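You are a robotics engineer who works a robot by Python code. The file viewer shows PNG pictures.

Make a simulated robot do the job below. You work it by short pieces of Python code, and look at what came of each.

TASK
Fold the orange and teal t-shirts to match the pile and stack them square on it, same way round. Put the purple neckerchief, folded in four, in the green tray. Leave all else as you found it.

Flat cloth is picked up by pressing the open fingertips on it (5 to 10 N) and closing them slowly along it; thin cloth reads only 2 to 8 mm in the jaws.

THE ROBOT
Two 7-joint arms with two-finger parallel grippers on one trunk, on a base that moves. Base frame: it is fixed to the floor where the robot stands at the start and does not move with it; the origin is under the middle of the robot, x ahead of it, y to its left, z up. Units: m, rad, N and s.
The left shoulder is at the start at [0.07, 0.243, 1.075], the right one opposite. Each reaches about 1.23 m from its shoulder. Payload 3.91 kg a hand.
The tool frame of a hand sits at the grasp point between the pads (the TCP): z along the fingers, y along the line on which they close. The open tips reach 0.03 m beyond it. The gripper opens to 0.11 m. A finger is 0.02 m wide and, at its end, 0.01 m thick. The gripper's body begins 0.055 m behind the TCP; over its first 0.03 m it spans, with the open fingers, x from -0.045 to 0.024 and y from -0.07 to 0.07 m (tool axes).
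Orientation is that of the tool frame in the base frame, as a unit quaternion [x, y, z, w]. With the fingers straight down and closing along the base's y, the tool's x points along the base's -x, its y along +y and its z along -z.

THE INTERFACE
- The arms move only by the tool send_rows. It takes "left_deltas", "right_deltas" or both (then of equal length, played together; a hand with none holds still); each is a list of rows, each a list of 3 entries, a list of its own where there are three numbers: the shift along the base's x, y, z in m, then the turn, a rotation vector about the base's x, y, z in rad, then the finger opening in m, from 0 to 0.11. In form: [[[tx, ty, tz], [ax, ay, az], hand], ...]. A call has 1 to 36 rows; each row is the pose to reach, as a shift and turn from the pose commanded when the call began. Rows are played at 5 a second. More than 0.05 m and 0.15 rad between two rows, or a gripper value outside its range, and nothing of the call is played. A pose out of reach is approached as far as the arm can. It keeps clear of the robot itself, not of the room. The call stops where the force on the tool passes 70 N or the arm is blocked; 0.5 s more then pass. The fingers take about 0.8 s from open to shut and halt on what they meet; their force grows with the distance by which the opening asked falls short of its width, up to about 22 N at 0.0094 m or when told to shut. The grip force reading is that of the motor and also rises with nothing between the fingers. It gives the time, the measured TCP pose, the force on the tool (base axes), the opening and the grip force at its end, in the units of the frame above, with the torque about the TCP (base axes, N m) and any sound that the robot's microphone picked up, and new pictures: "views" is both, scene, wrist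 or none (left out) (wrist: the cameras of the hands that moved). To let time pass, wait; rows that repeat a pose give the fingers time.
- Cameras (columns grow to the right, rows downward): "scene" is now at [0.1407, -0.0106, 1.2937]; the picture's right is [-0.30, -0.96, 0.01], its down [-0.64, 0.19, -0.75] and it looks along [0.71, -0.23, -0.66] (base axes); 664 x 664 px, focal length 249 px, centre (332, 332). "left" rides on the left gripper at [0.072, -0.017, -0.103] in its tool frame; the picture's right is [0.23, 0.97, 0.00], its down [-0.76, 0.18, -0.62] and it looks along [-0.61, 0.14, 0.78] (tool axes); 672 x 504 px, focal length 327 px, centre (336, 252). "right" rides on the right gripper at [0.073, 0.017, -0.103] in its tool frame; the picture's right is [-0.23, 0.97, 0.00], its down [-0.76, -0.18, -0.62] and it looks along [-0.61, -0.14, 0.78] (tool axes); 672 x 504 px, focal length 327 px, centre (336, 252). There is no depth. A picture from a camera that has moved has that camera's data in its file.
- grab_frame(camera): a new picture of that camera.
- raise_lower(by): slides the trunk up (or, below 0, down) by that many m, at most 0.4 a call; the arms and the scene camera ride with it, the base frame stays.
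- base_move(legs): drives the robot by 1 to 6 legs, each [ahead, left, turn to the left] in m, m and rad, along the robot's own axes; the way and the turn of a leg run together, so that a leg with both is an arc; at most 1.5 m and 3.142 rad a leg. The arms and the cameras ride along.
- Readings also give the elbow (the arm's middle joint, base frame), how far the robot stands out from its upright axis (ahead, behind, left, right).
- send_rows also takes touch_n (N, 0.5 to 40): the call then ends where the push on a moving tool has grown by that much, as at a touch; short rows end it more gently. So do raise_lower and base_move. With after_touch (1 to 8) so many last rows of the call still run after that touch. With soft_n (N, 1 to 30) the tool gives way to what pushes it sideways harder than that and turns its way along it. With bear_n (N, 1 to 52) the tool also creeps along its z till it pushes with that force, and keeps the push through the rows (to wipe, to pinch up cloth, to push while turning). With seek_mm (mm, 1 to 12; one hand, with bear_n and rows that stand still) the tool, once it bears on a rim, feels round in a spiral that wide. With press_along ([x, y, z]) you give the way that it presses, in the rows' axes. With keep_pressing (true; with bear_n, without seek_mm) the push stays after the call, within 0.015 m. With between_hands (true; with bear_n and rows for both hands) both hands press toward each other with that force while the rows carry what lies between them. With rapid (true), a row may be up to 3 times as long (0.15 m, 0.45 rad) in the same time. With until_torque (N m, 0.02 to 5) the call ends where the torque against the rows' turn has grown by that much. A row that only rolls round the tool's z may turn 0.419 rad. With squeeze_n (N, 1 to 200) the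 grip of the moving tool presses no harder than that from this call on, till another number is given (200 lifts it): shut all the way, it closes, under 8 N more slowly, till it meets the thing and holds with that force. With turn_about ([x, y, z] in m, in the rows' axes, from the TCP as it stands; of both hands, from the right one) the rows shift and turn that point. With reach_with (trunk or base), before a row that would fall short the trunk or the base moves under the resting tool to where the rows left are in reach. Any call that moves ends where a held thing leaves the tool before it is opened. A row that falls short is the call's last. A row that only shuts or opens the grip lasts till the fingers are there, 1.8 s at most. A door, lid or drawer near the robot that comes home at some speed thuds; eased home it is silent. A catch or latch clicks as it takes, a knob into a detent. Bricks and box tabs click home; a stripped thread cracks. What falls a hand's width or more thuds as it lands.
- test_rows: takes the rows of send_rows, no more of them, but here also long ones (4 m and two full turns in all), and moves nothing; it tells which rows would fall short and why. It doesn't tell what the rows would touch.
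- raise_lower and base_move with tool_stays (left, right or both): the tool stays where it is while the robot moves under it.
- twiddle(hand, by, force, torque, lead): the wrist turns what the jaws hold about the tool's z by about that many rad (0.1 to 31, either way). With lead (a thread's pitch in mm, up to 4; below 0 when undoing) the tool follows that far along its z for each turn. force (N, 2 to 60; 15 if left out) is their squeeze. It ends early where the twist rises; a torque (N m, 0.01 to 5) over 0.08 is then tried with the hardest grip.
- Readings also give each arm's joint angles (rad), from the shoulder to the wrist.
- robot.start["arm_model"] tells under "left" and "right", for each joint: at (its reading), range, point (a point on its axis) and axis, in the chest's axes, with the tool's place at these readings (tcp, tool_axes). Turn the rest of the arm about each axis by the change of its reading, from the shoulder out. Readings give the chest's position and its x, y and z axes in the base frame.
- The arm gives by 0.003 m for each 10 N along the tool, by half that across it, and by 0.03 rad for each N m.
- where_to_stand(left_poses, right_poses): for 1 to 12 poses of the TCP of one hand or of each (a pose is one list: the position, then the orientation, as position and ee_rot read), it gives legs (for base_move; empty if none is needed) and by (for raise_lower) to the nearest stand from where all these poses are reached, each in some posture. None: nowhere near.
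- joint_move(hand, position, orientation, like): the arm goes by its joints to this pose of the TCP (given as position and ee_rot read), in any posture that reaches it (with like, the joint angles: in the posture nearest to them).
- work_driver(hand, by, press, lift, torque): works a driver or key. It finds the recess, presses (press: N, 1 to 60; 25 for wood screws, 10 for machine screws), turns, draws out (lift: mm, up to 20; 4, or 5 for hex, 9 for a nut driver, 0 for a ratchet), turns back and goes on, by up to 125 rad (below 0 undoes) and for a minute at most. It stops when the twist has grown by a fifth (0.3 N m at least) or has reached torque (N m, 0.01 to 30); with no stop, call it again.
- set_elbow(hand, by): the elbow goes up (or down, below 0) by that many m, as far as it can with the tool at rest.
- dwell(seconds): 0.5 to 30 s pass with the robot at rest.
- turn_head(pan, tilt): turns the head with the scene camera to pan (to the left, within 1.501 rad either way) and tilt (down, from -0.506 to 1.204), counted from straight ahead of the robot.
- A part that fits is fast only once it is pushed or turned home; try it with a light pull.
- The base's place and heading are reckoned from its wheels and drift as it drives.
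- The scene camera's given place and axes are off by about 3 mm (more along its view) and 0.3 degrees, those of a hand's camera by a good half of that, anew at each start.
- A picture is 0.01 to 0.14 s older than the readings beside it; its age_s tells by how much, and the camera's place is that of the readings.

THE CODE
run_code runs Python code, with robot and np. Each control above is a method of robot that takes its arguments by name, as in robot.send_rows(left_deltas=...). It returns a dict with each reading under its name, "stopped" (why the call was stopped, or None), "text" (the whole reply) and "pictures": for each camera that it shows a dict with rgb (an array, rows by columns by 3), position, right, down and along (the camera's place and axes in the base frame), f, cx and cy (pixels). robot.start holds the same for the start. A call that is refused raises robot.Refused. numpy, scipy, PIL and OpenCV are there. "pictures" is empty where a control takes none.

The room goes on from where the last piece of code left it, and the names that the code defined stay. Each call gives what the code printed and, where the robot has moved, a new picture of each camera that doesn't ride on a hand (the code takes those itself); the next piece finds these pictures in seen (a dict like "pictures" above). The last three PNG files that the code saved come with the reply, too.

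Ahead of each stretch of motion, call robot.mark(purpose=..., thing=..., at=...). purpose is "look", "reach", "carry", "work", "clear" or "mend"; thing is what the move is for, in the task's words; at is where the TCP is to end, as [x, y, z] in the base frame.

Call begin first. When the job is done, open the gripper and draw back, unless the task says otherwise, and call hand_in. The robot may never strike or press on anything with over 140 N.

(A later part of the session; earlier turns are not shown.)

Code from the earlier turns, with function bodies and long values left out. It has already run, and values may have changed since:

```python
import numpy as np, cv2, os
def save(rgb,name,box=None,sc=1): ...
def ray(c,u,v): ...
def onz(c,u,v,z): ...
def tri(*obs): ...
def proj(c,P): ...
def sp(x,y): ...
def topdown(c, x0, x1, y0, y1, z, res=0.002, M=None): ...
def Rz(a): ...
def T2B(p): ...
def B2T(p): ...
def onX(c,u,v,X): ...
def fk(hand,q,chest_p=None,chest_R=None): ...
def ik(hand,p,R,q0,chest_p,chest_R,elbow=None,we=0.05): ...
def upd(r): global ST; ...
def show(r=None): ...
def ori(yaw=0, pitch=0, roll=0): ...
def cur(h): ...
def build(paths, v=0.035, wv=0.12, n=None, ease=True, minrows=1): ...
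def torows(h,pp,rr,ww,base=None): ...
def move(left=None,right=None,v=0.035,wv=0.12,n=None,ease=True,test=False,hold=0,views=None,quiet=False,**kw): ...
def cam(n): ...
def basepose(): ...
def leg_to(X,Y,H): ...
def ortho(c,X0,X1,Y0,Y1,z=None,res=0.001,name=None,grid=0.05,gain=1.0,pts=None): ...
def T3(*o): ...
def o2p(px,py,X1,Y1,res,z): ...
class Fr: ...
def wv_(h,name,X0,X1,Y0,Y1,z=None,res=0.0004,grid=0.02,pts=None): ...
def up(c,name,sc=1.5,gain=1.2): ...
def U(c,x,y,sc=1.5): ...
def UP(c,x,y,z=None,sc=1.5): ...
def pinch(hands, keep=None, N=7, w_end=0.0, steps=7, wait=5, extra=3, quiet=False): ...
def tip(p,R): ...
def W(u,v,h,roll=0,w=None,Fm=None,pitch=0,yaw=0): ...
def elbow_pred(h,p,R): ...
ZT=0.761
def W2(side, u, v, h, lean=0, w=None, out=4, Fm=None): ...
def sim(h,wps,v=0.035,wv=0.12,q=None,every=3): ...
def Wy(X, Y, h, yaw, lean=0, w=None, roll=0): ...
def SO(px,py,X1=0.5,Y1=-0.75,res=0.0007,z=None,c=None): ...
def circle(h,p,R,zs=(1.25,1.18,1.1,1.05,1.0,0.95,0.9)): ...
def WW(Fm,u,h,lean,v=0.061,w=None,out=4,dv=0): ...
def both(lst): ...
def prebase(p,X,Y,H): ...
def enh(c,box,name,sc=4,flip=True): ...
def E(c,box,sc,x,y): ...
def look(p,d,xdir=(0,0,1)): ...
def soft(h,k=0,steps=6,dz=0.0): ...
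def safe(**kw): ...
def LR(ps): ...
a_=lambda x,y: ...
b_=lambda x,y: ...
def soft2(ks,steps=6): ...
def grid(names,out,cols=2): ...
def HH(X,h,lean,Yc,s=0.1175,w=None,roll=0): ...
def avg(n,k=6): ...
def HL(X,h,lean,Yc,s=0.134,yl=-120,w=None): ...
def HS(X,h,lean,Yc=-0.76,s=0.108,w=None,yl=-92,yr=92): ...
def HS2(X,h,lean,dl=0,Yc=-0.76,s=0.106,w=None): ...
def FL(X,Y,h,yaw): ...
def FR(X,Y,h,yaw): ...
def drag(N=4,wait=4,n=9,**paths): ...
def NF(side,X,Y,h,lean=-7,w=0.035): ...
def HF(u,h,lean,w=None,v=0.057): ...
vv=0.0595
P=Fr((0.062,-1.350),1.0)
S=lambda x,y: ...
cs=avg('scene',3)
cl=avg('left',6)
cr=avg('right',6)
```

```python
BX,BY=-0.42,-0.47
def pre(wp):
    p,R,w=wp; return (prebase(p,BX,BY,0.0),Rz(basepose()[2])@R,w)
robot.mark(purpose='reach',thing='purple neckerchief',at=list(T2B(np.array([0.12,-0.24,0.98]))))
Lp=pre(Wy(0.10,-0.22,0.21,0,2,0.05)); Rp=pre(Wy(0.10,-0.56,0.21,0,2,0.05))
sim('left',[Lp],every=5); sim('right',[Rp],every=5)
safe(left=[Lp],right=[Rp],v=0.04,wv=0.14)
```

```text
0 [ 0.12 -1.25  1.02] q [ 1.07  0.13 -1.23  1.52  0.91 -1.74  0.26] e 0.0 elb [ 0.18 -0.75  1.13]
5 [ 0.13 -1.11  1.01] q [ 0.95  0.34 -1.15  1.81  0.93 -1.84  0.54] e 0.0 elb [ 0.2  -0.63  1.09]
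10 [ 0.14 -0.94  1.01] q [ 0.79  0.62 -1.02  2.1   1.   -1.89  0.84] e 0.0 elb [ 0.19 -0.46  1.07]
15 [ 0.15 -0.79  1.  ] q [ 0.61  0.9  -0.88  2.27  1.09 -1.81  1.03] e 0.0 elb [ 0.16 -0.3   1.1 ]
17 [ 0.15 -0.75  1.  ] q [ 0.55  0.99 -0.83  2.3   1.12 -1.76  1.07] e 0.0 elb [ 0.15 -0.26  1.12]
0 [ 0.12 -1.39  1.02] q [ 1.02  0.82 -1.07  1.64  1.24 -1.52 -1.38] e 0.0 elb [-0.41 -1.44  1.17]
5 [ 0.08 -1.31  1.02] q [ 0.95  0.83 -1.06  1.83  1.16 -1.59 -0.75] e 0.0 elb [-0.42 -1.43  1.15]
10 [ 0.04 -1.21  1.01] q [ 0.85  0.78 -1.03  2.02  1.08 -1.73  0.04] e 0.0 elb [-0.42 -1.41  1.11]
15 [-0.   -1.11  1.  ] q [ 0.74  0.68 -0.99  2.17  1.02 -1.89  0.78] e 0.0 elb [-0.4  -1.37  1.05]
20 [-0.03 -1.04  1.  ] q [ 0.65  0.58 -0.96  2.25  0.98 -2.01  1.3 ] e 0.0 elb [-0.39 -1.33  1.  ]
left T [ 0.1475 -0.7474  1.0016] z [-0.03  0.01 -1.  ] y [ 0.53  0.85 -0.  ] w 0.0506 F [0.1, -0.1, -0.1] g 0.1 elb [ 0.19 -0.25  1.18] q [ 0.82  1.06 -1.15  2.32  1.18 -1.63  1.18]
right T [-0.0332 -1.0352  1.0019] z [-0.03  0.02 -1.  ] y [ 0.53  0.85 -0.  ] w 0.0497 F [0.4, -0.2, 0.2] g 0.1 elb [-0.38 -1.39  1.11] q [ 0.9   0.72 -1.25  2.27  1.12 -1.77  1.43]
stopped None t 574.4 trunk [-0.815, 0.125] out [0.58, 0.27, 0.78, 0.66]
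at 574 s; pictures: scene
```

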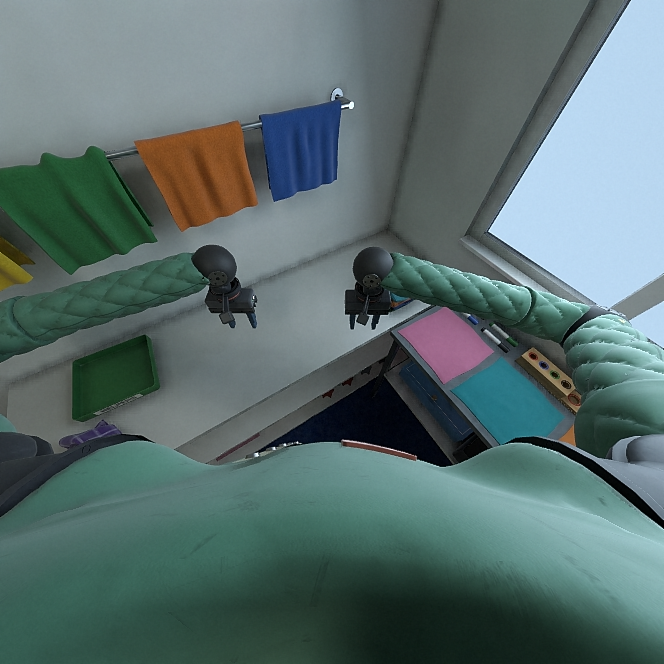

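```python
r=upd(robot.base_move(legs=[leg_to(BX,BY,0.0)])); show(); print(basepose())
cs=avg('scene',6); ortho(cs,-0.03,0.5,-0.75,0.05,ZT+0.003,0.0008,'o.png',gain=1.4)
cl=avg('left',4); cr=avg('right',4); up(cl,'l.png',gain=1.3); up(cr,'r.png',gain=1.3)
```

```text
left T [ 0.1002 -0.2192  1.001 ] z [-0.03 -0.   -1.  ] y [ 0.  1. -0.] w 0.0506 F [0.0, -0.1, -0.1] g 0.1 elb [-0.12  0.23  1.18] q [ 0.82  1.06 -1.15  2.32  1.18 -1.63  1.18]
right T [ 0.0983 -0.5594  1.0021] z [-0.04 -0.   -1.  ] y [ 0.01  1.   -0.  ] w 0.0497 F [0.5, -0.4, 0.4] g 0.0 elb [-0.01 -1.04  1.11] q [ 0.9   0.72 -1.25  2.27  1.12 -1.77  1.43]
stopped None t 576.8 trunk [-0.816, 0.124] out [0.58, 0.27, 0.79, 0.66]
(np.float64(-0.4225970852643757), np.float64(-0.4673655994251759), np.float64(-0.001785680473551321))
at 577 s; pictures: scene, o.png, l.png, r.png
```

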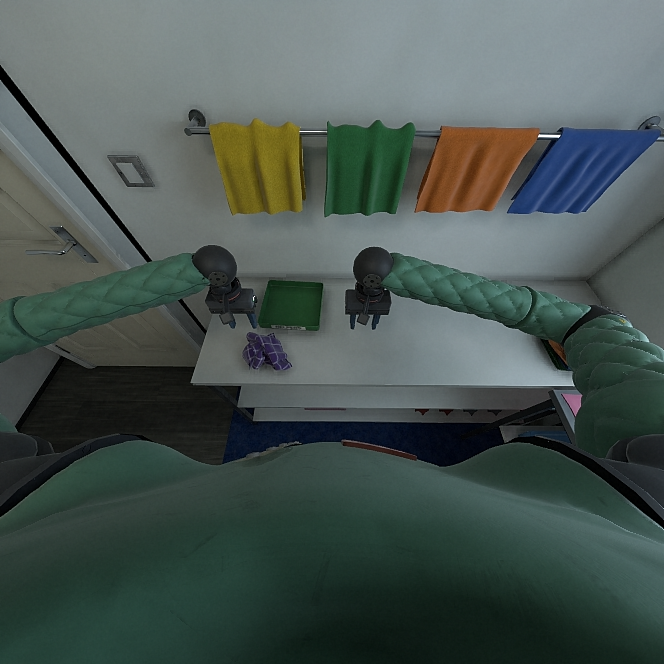

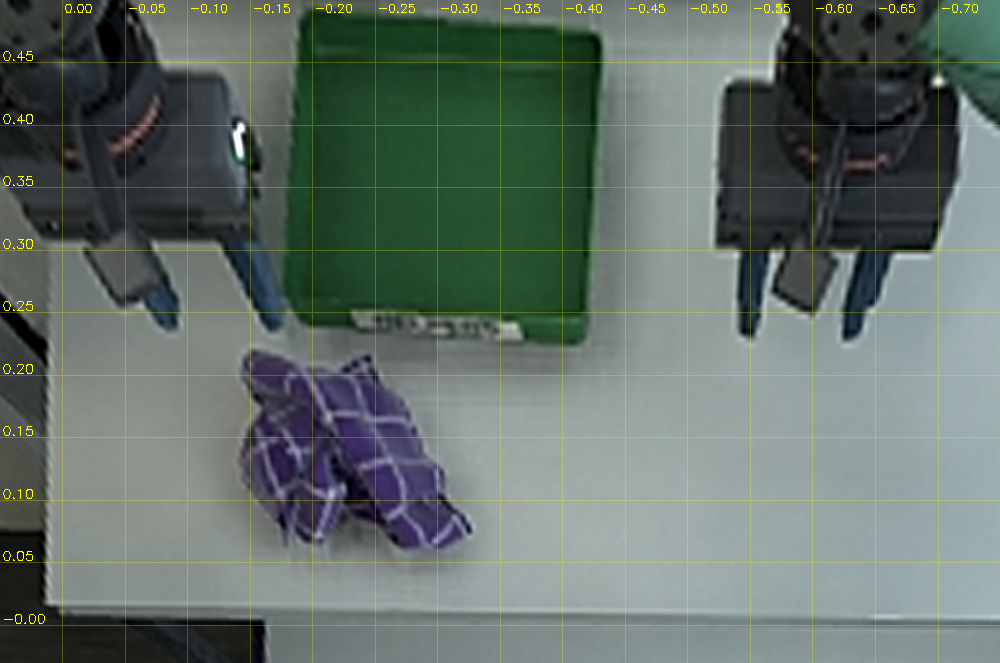

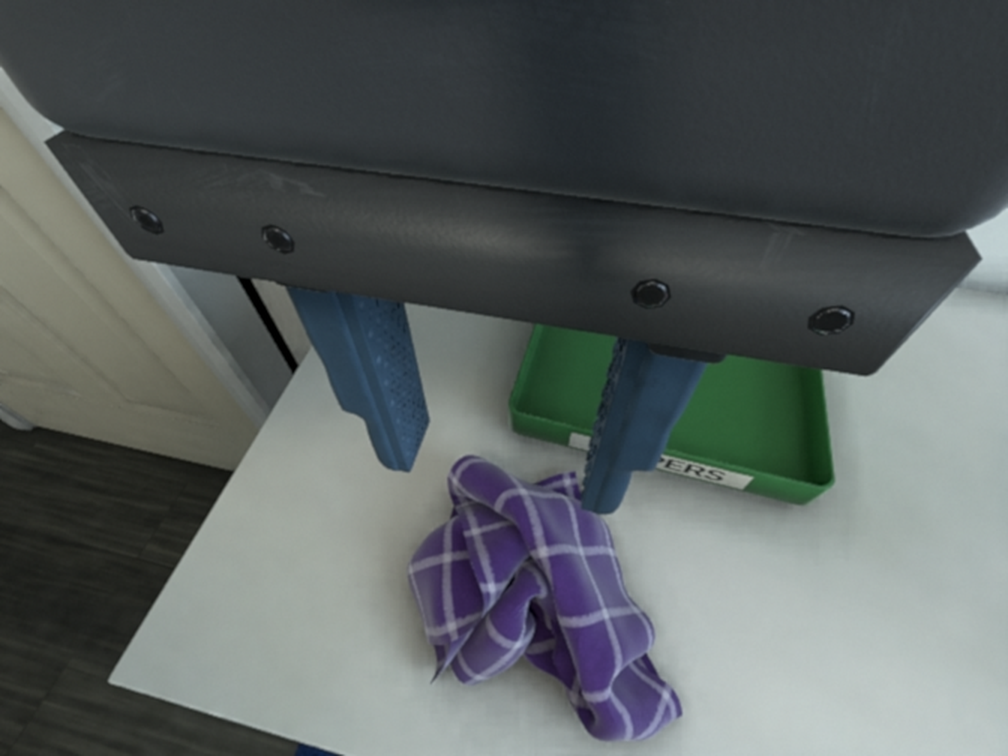

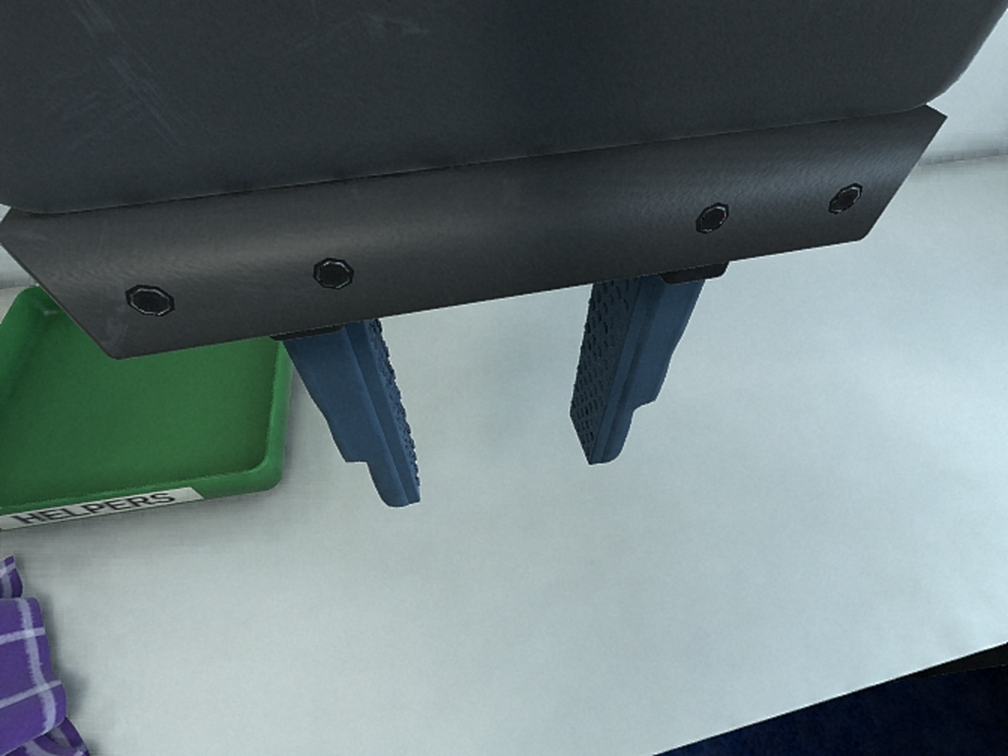

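```python
cl=avg('left',10); n1=cl; bn=(260,290,470,504); enh(cl,bn,'e.png',4.8)
save(np.clip(np.asarray(cl['rgb'])[::-1,::-1]*1.6,0,255),'f.png',bn,4.8)
for n,p in dict(a=(432,684),b=(681,714),c=(575,472),d=(466,532)).items(): print(n,UP(cl,*p,ZT+0.004),UP(cl,*p,ZT+0.025))
print('table corner',UP(cl,110,683,ZT),'tray',UP(cl,805,504,ZT),UP(cl,513,431,ZT))
```

```text
a [ 0.0495 -0.1871  0.765 ] [ 0.0484 -0.1901  0.786 ]
b [ 0.0675 -0.3313  0.765 ] [ 0.0653 -0.3255  0.786 ]
c [ 0.2049 -0.2508  0.765 ] [ 0.1943 -0.2499  0.786 ]
d [ 0.1419 -0.1823  0.765 ] [ 0.1352 -0.1856  0.786 ]
table corner [0.0068 0.0028 0.761 ] tray [ 0.219  -0.4199  0.761 ] [ 0.2318 -0.1968  0.761 ]
at 577 s; pictures: e.png, f.png
```

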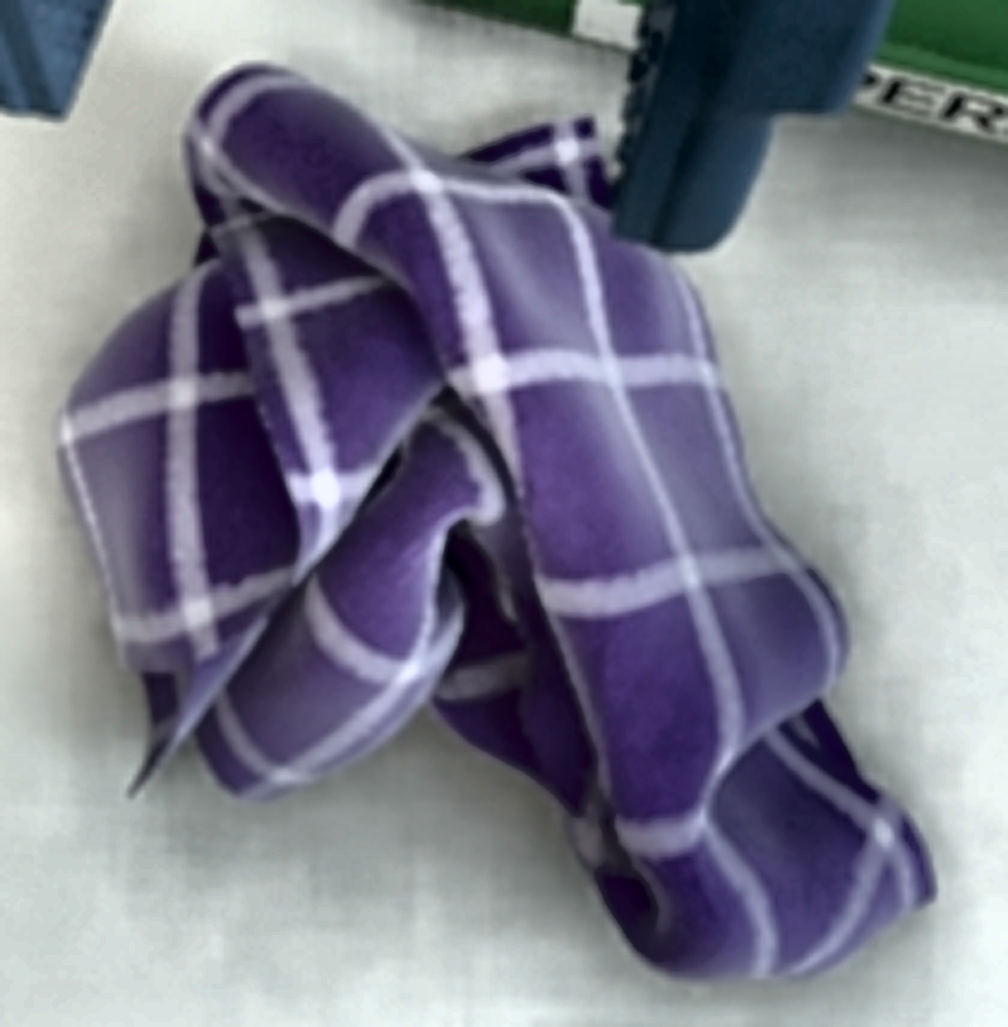

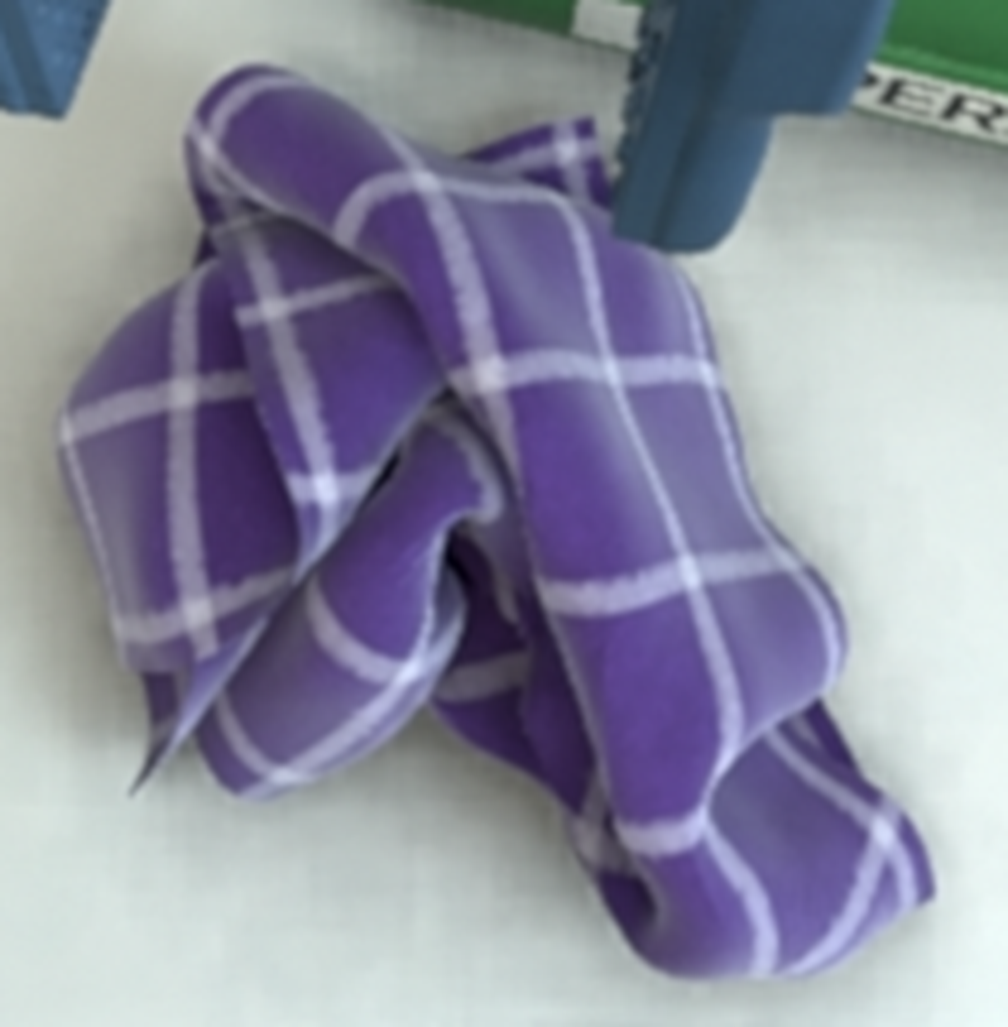

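```python
safe(left=[Wy(0.075,-0.185,0.10,-50,0,0.04,-4)],right=[Wy(0.19,-0.31,0.12,75,-4,0.04,10)],v=0.035,wv=0.14)
n2=avg('left',5); n3=avg('right',5); up(n2,'l.png',gain=1.5); up(n3,'r.png',gain=1.5)
```

```text
left T [ 0.0759 -0.1844  0.8904] z [ 0.   -0.07 -1.  ] y [ 0.77  0.64 -0.04] w 0.0407 F [0.2, -0.1, -0.2] g 0.0 elb [-0.17  0.25  1.19] q [ 0.72  1.15 -1.29  2.26  1.01 -1.34  0.24]
right T [ 0.1881 -0.3169  0.9098] z [ 0.07  0.17 -0.98] y [-0.97  0.25 -0.02] w 0.0407 F [0.5, -0.6, 0.0] g 0.0 elb [ 0.1  -0.85  1.1 ] q [ 1.03  0.32 -1.51  1.84  0.99 -1.41  0.18]
stopped None t 579.7 trunk [-0.816, 0.124] out [0.67, 0.27, 0.81, 0.44]
at 580 s; pictures: scene, l.png, r.png
```

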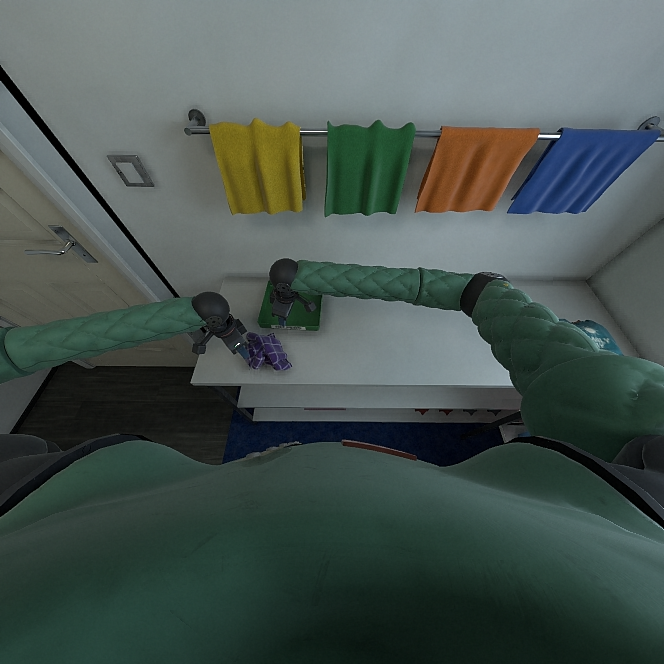

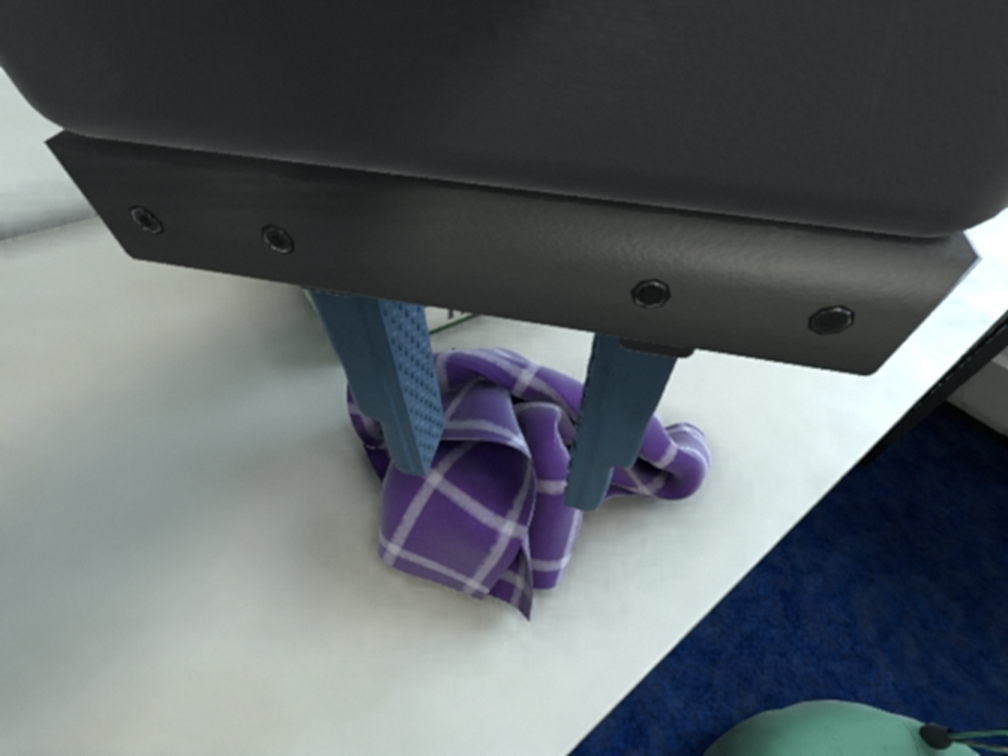

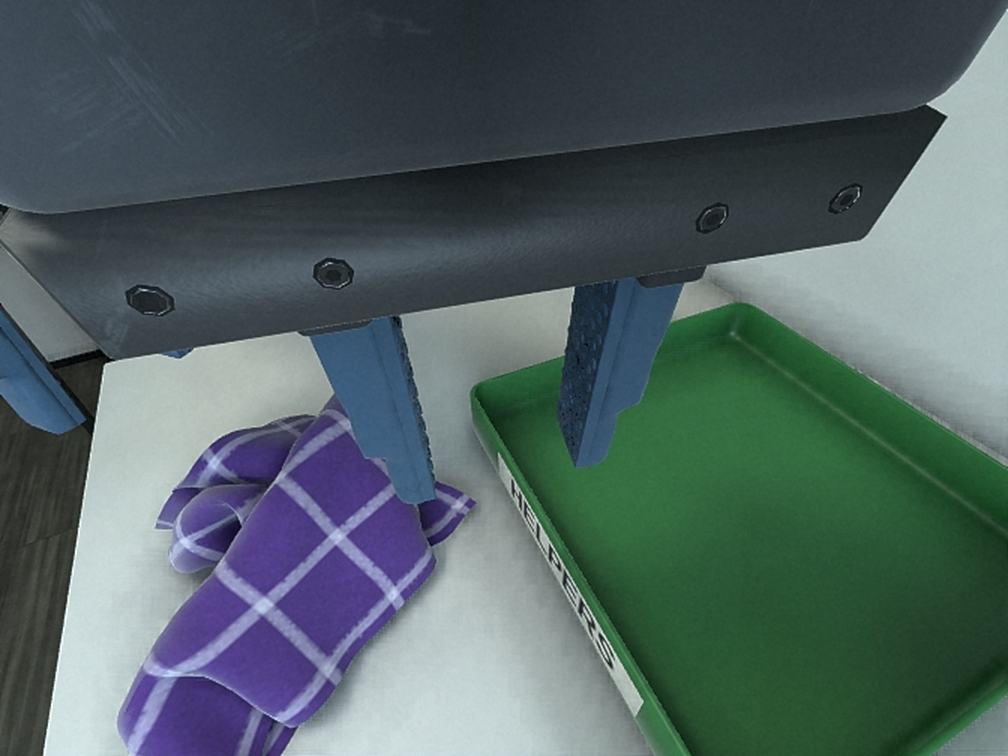

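```python
b2=(220,220,490,430); b3=(60,250,340,504)
save(np.clip(np.asarray(n2['rgb'])[::-1,::-1]*1.7,0,255),'l.png',b2,4); save(np.clip(np.asarray(n3['rgb'])[::-1,::-1]*1.5,0,255),'r.png',b3,4)
print('a',T3(U(n2,529,621),E(n1,bn,4.8,130,797)),T3(U(n2,529,621),U(n3,154,528)))
print('c',T3(U(n3,476,501),E(n1,bn,4.8,595,118)))
print('x1',T3(U(n3,335,536),E(n1,bn,4.8,608,368)),'x2',T3(U(n3,264,604),E(n1,bn,4.8,688,578)),'x3',T3(U(n3,283,476),E(n1,bn,4.8,490,375)))
print('flap',T3(U(n2,512,437),E(n1,bn,4.8,325,490)))
```

```text
a (array([ 0.0497, -0.1863,  0.7676]), 0.0004) (array([ 0.048 , -0.1852,  0.774 ]), 0.0012)
c (array([ 0.2025, -0.2507,  0.7721]), 0.0006)
x1 (array([ 0.133 , -0.2592,  0.8061]), 0.0007) x2 (array([ 0.1006, -0.2771,  0.8071]), 0.0003) x3 (array([ 0.1206, -0.237 ,  0.8292]), 0.0005)
flap (array([ 0.0985, -0.2122,  0.8228]), 0.002)
at 580 s; pictures: l.png, r.png
```

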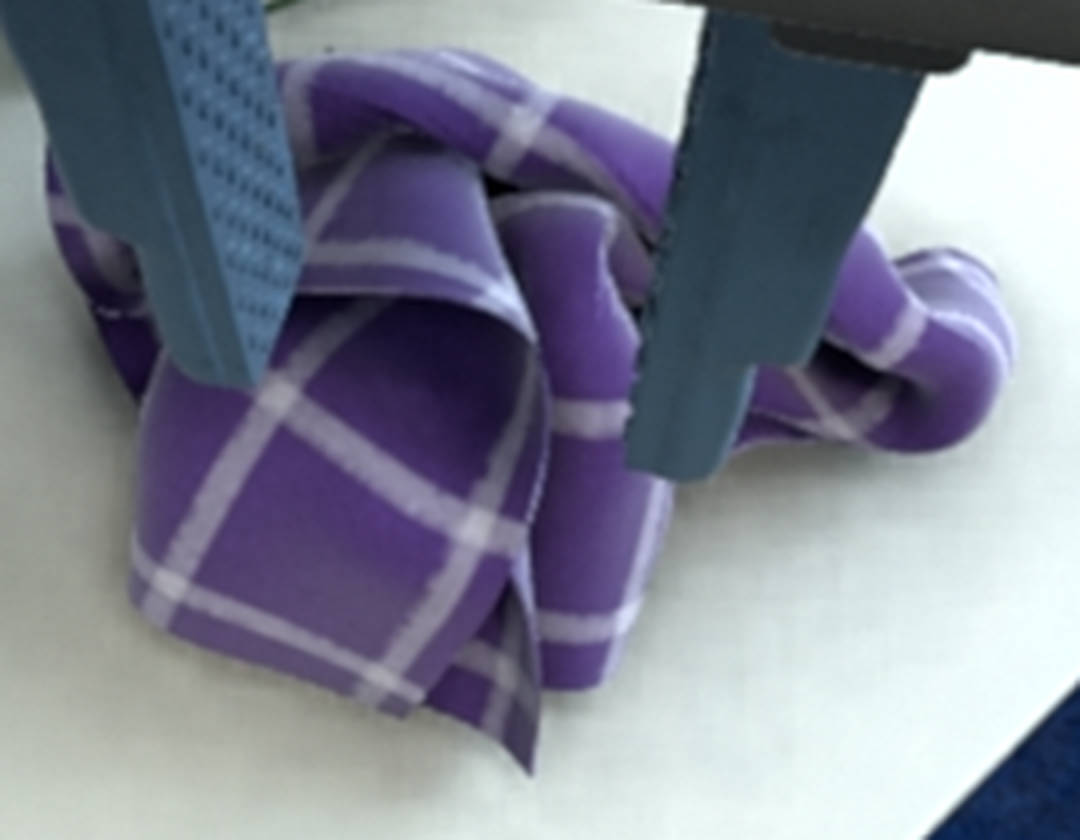

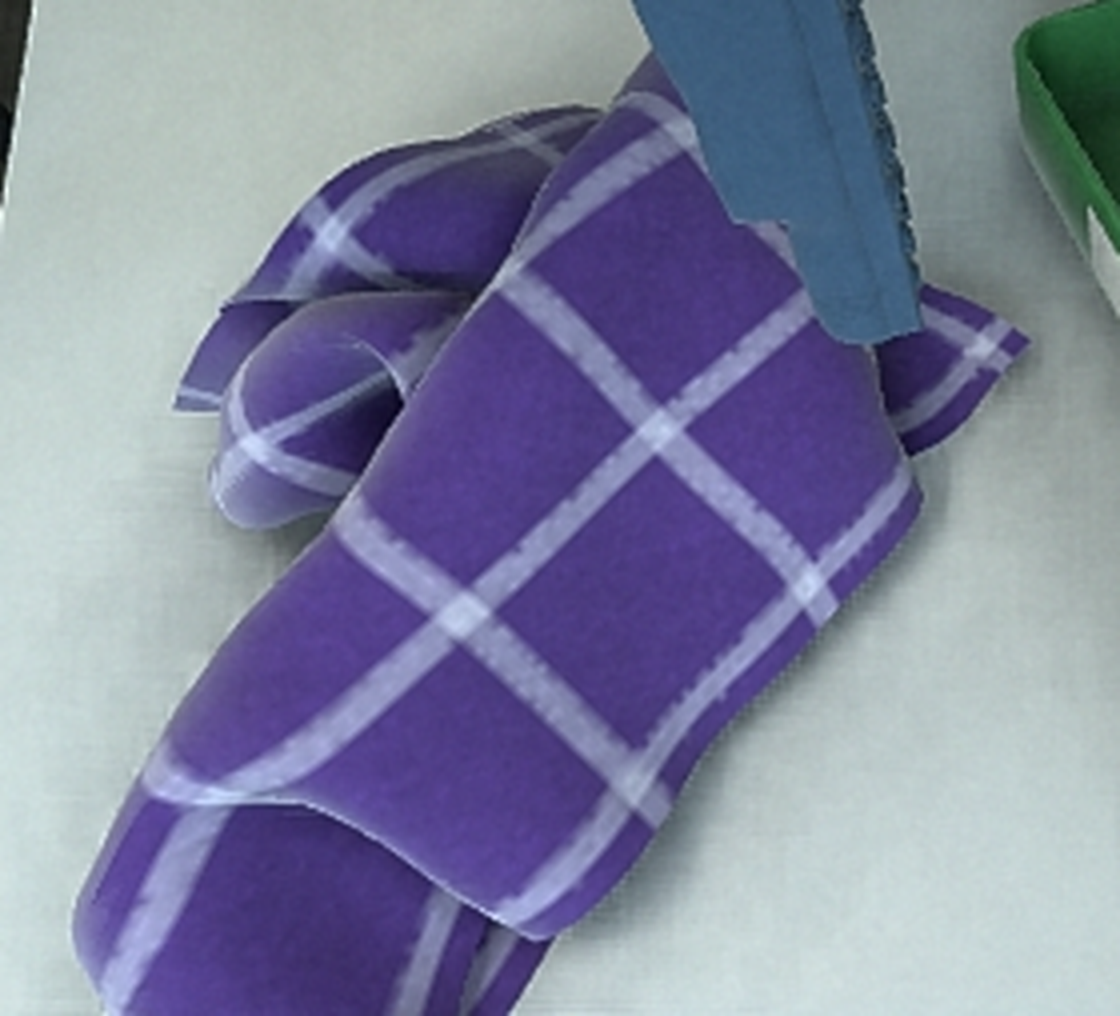

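```python
robot.mark(purpose='reach',thing='purple neckerchief corner',at=list(T2B(np.array([0.194,-0.248,0.795]))))
safe(left=[Wy(0.13,-0.21,0.11,-35,0,0.034,-2),Wy(0.196,-0.248,0.085,-20,0,0.03),Wy(0.196,-0.248,0.04,-20,0,0.03)],right=[Wy(0.17,-0.45,0.14,72,-4,0.04,10),Wy(0.15,-0.62,0.16,70,-4,0.04,10),Wy(0.14,-0.72,0.17,70,-4,0.04,10)],v=0.04,wv=0.14)
cl=avg('left',3); up(cl,'l.png',gain=1.5)
```

```text
left T [ 0.1952 -0.2478  0.8322] z [ 0. -0. -1.] y [ 0.34  0.94 -0.  ] w 0.0319 F [0.0, -0.2, -0.3] g 0.1 elb [-0.09  0.16  1.1 ] q [ 0.75  0.87 -1.26  1.96  0.97 -1.44  0.7 ]
right T [ 0.138  -0.7242  0.9607] z [ 0.07  0.18 -0.98] y [-0.94  0.34 -0.  ] w 0.0407 F [0.6, -0.4, 0.3] g 0.1 elb [-0.13 -1.18  1.24] q [ 1.02  1.12 -1.44  2.23  1.17 -1.24 -0.12]
stopped None t 583.3 trunk [-0.816, 0.124] out [0.68, 0.27, 0.72, 0.8]
at 583 s; pictures: scene, l.png
```

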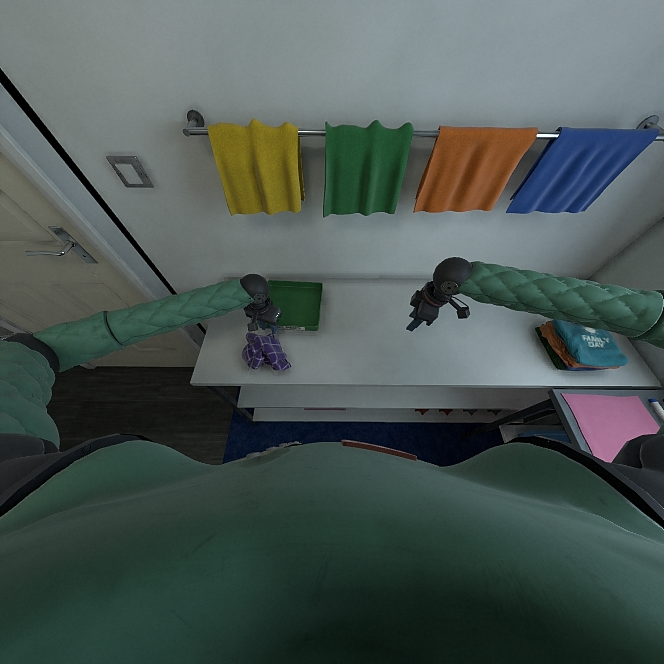

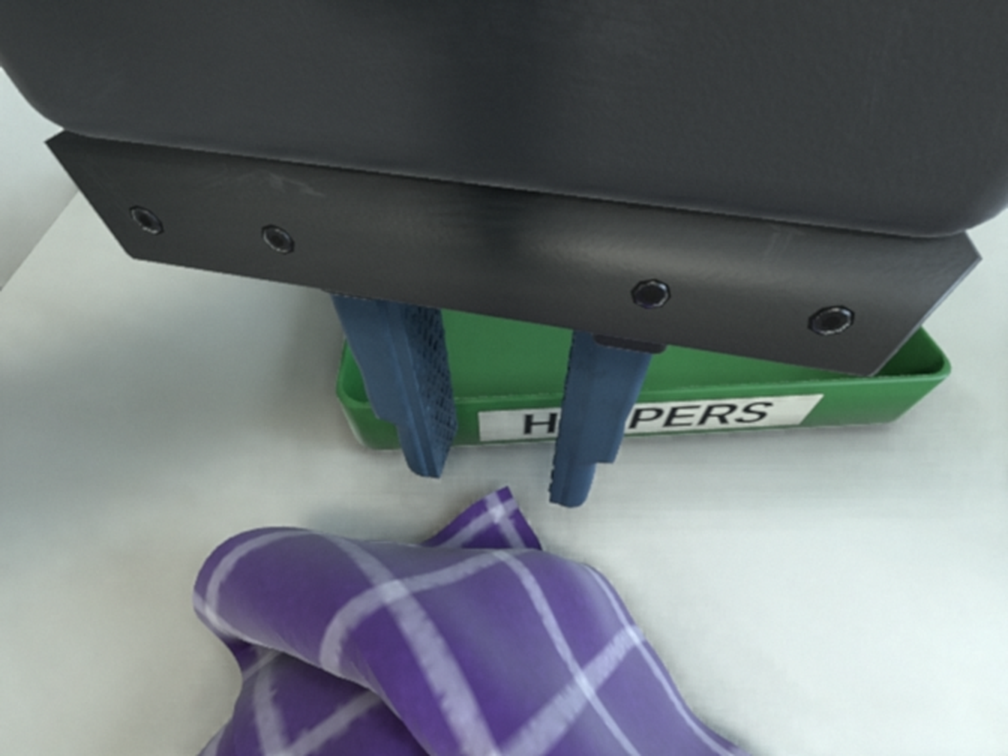

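```python
print(T3(U(cl,508,487),U(n3,476,501)),UP(cl,425,543,ZT+0.004),UP(cl,541,548,ZT+0.004))
safe(left=[Wy(0.1905,-0.246,0.006,-20,0,0.03)],v=0.015,quiet=True)
pinch(['left'],N=6)
c=avg('left',2); up(c,'e.png',gain=1.5)
safe(left=[Wy(0.188,-0.25,0.04,-20,0),Wy(0.17,-0.275,0.11,-20,0)],v=0.02)
cl=avg('left',3); up(cl,'l.png',gain=1.5)
```

```text
(array([ 0.2024, -0.2504,  0.7714]), 0.0008) [ 0.187  -0.2193  0.765 ] [ 0.1803 -0.2595  0.765 ]

left T [ 0.1909 -0.2458  0.791 ] z [-0.  0. -1.] y [0.34 0.94 0.  ] w 0.002 F [0.9, -0.3, 5.8] g 21.8 elb [-0.09  0.16  1.09] q [ 0.71  0.86 -1.27  1.91  0.93 -1.4   0.68]
right T [ 0.138  -0.7246  0.9608] z [ 0.07  0.18 -0.98] y [-0.94  0.34 -0.  ] w 0.0407 F [0.3, -0.4, 0.2] g 0.0 elb [-0.13 -1.18  1.24] q [ 1.02  1.12 -1.44  2.23  1.17 -1.24 -0.12]
stopped None t 593.8 trunk [-0.816, 0.124] out [0.67, 0.27, 0.72, 0.8]
left T [ 0.1694 -0.2746  0.8988] z [-0.  0. -1.] y [0.34 0.94 0.  ] w 0.002 F [0.0, 0.0, -0.3] g 22.3 elb [-0.08  0.16  1.11] q [ 0.78  0.87 -1.22  2.09  1.   -1.56  0.78]
right T [ 0.1381 -0.7244  0.9609] z [ 0.07  0.18 -0.98] y [-0.94  0.34 -0.  ] w 0.0407 F [0.3, -0.4, 0.2] g 0.1 elb [-0.13 -1.18  1.24] q [ 1.02  1.12 -1.44  2.23  1.17 -1.24 -0.12]
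stopped None t 595.8 trunk [-0.816, 0.124] out [0.65, 0.27, 0.72, 0.8]
at 596 s; pictures: scene, e.png, l.png
```

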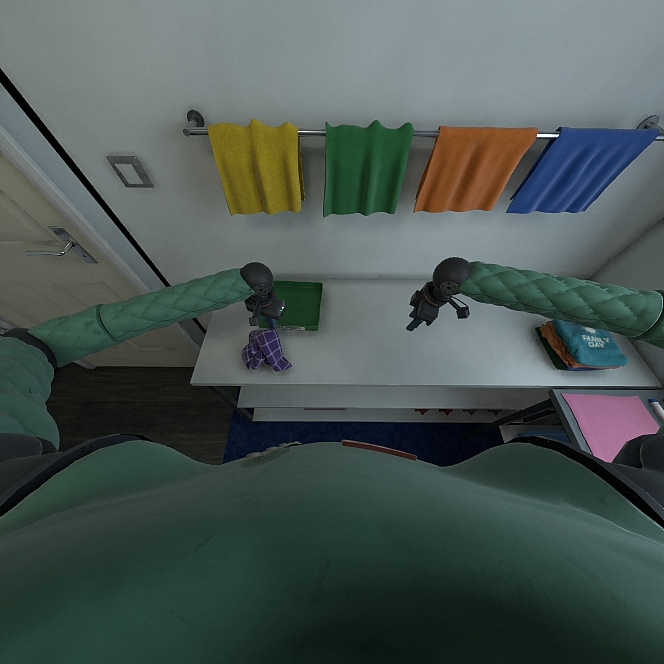

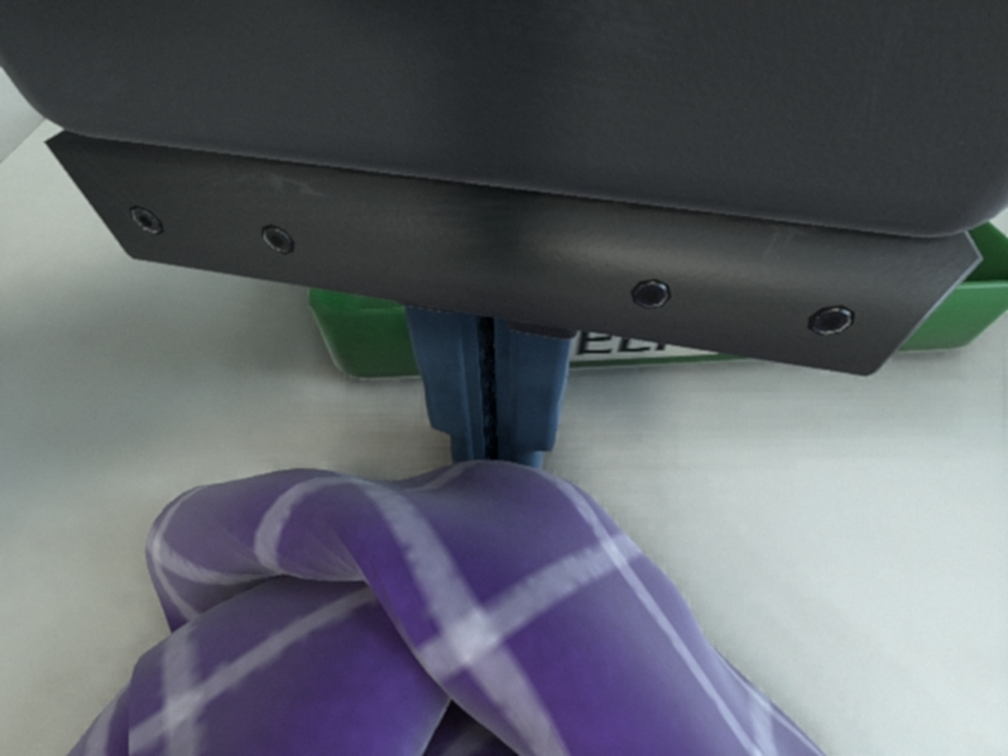

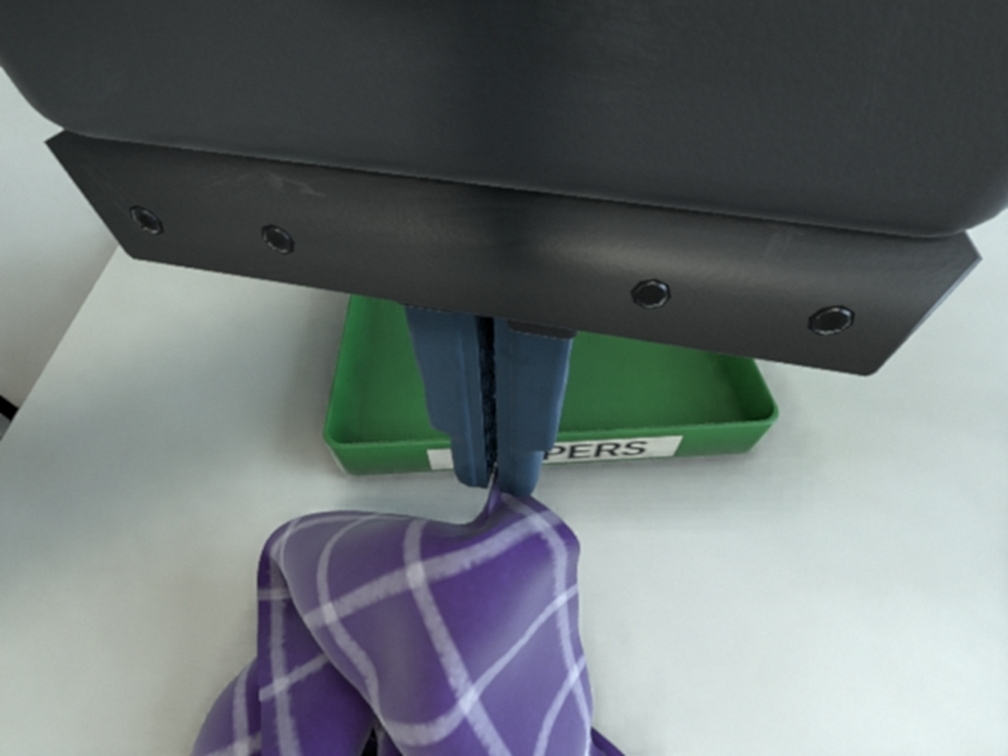

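```python
robot.mark(purpose='carry',thing='purple neckerchief',at=list(T2B(np.array([0.2,-0.55,1.24]))))
safe(left=[Wy(0.15,-0.29,0.24,-20,-6),Wy(0.16,-0.36,0.38,-20,-14),Wy(0.20,-0.53,0.46,-20,-22)],v=0.035)
robot.dwell(seconds=1.0)
cs=avg('scene',3); save(np.asarray(cs['rgb'])*1.5,'s.png',(280,190,440,370),5)
cl=avg('left',2); cr=avg('right',2); up(cl,'l.png',gain=1.3); up(cr,'r.png',gain=1.3)
```

```text
left T [ 0.1887 -0.5312  1.2476] z [ 0.37 -0.   -0.93] y [0.32 0.94 0.13] w 0.002 F [-0.1, 0.1, -0.6] g 22.1 elb [ 0.15 -0.03  1.37] q [ 1.56  0.44 -1.44  2.17  1.24 -1.73  1.34]
right T [ 0.1378 -0.7253  0.9607] z [ 0.07  0.18 -0.98] y [-0.94  0.34 -0.  ] w 0.0407 F [0.3, -0.4, 0.2] g 0.0 elb [-0.13 -1.18  1.23] q [ 1.02  1.12 -1.44  2.24  1.17 -1.24 -0.11]
stopped None t 600.2 trunk [-0.816, 0.124] out [0.66, 0.27, 0.51, 0.8]
at 603 s; pictures: scene, s.png, l.png, r.png
```

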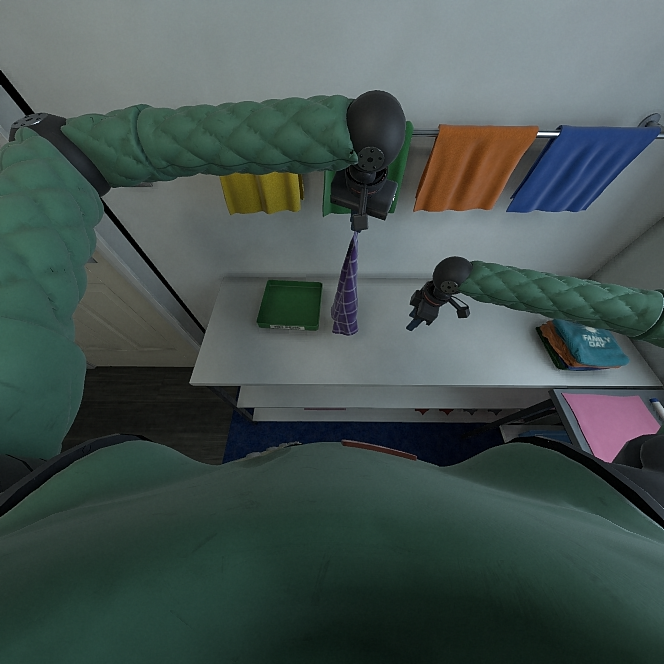

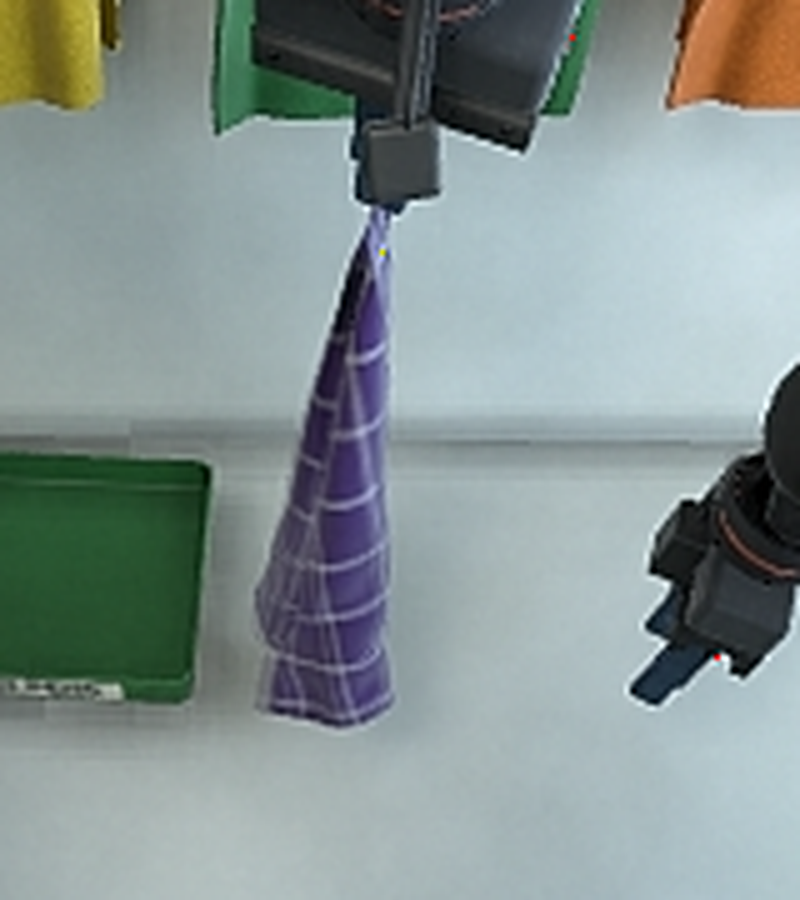

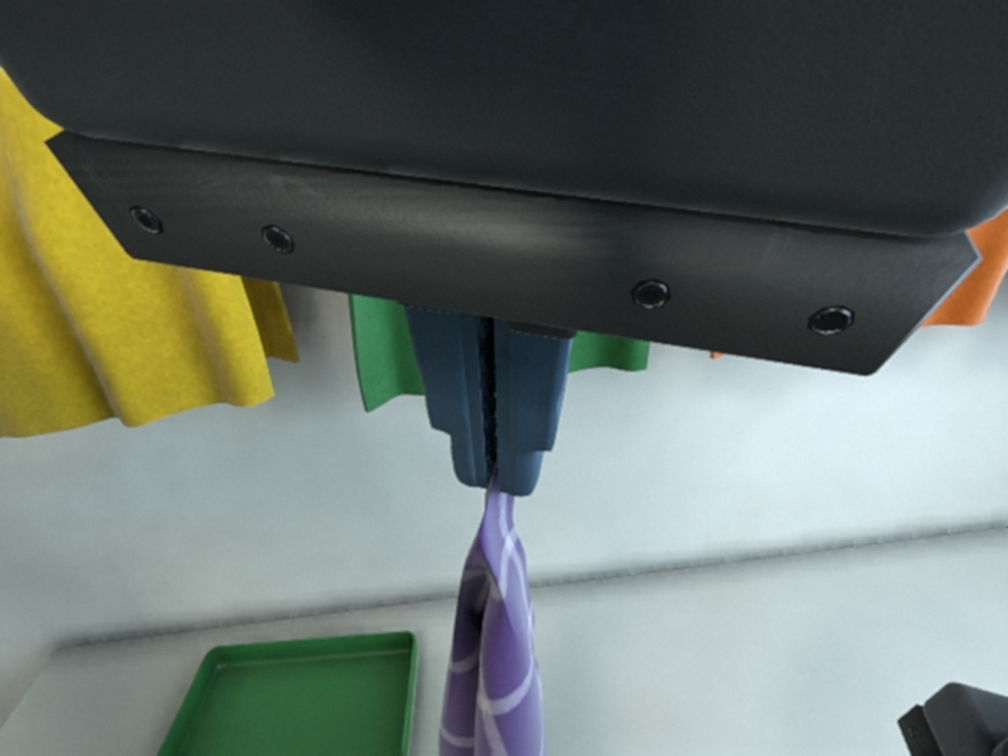

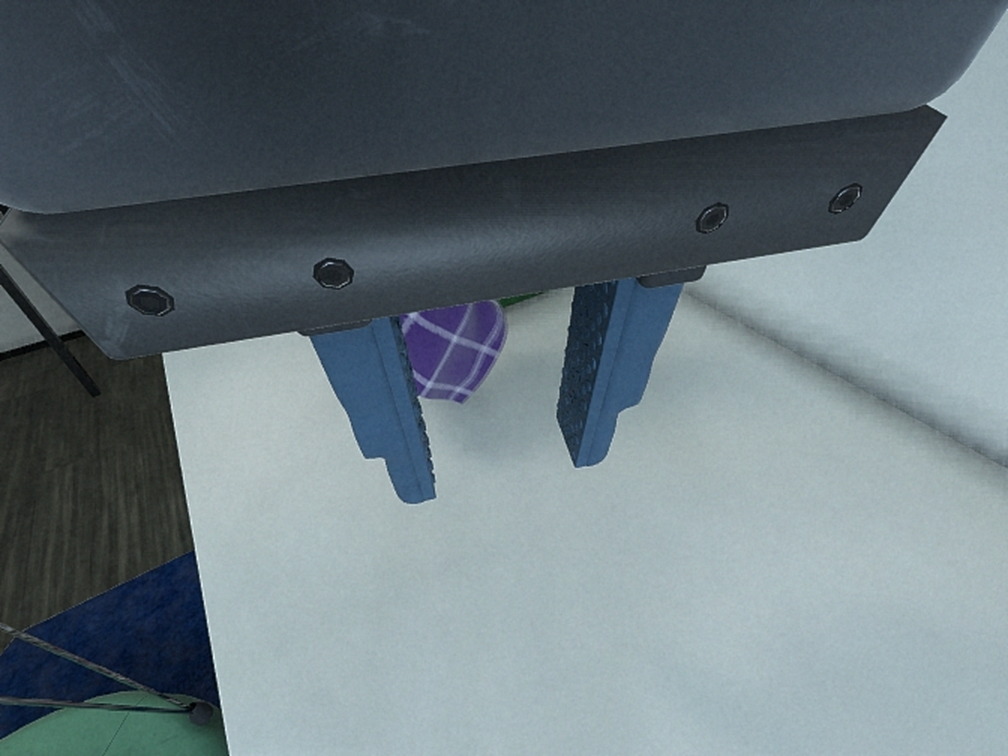

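```python
robot.mark(purpose='reach',thing='purple neckerchief second corner',at=list(T2B(np.array([0.19,-0.60,0.92]))))
safe(right=[Wy(0.19,-0.68,0.16,88,0,0.05,68)],v=0.035,wv=0.13)
cs=avg('scene',3); save(np.asarray(cs['rgb'])*1.6,'s.png',(310,260,390,350),10)
cr=avg('right',2); up(cr,'r.png',gain=1.5)
```

```text
left T [ 0.189  -0.531   1.2479] z [ 0.37 -0.   -0.93] y [0.32 0.94 0.13] w 0.002 F [0.0, 0.0, -0.6] g 22.5 elb [ 0.15 -0.03  1.37] q [ 1.56  0.44 -1.44  2.17  1.24 -1.73  1.34]
right T [ 0.1899 -0.7073  0.9319] z [ 0.01  0.93 -0.37] y [-1.    0.02  0.03] w 0.0506 F [0.3, -0.1, 0.0] g 0.1 elb [-0.19 -1.18  1.16] q [ 0.61  1.11 -1.12  1.89  2.37 -0.77 -1.56]
stopped None t 606.1 trunk [-0.816, 0.124] out [0.67, 0.27, 0.51, 0.81]
at 606 s; pictures: scene, s.png, r.png
```

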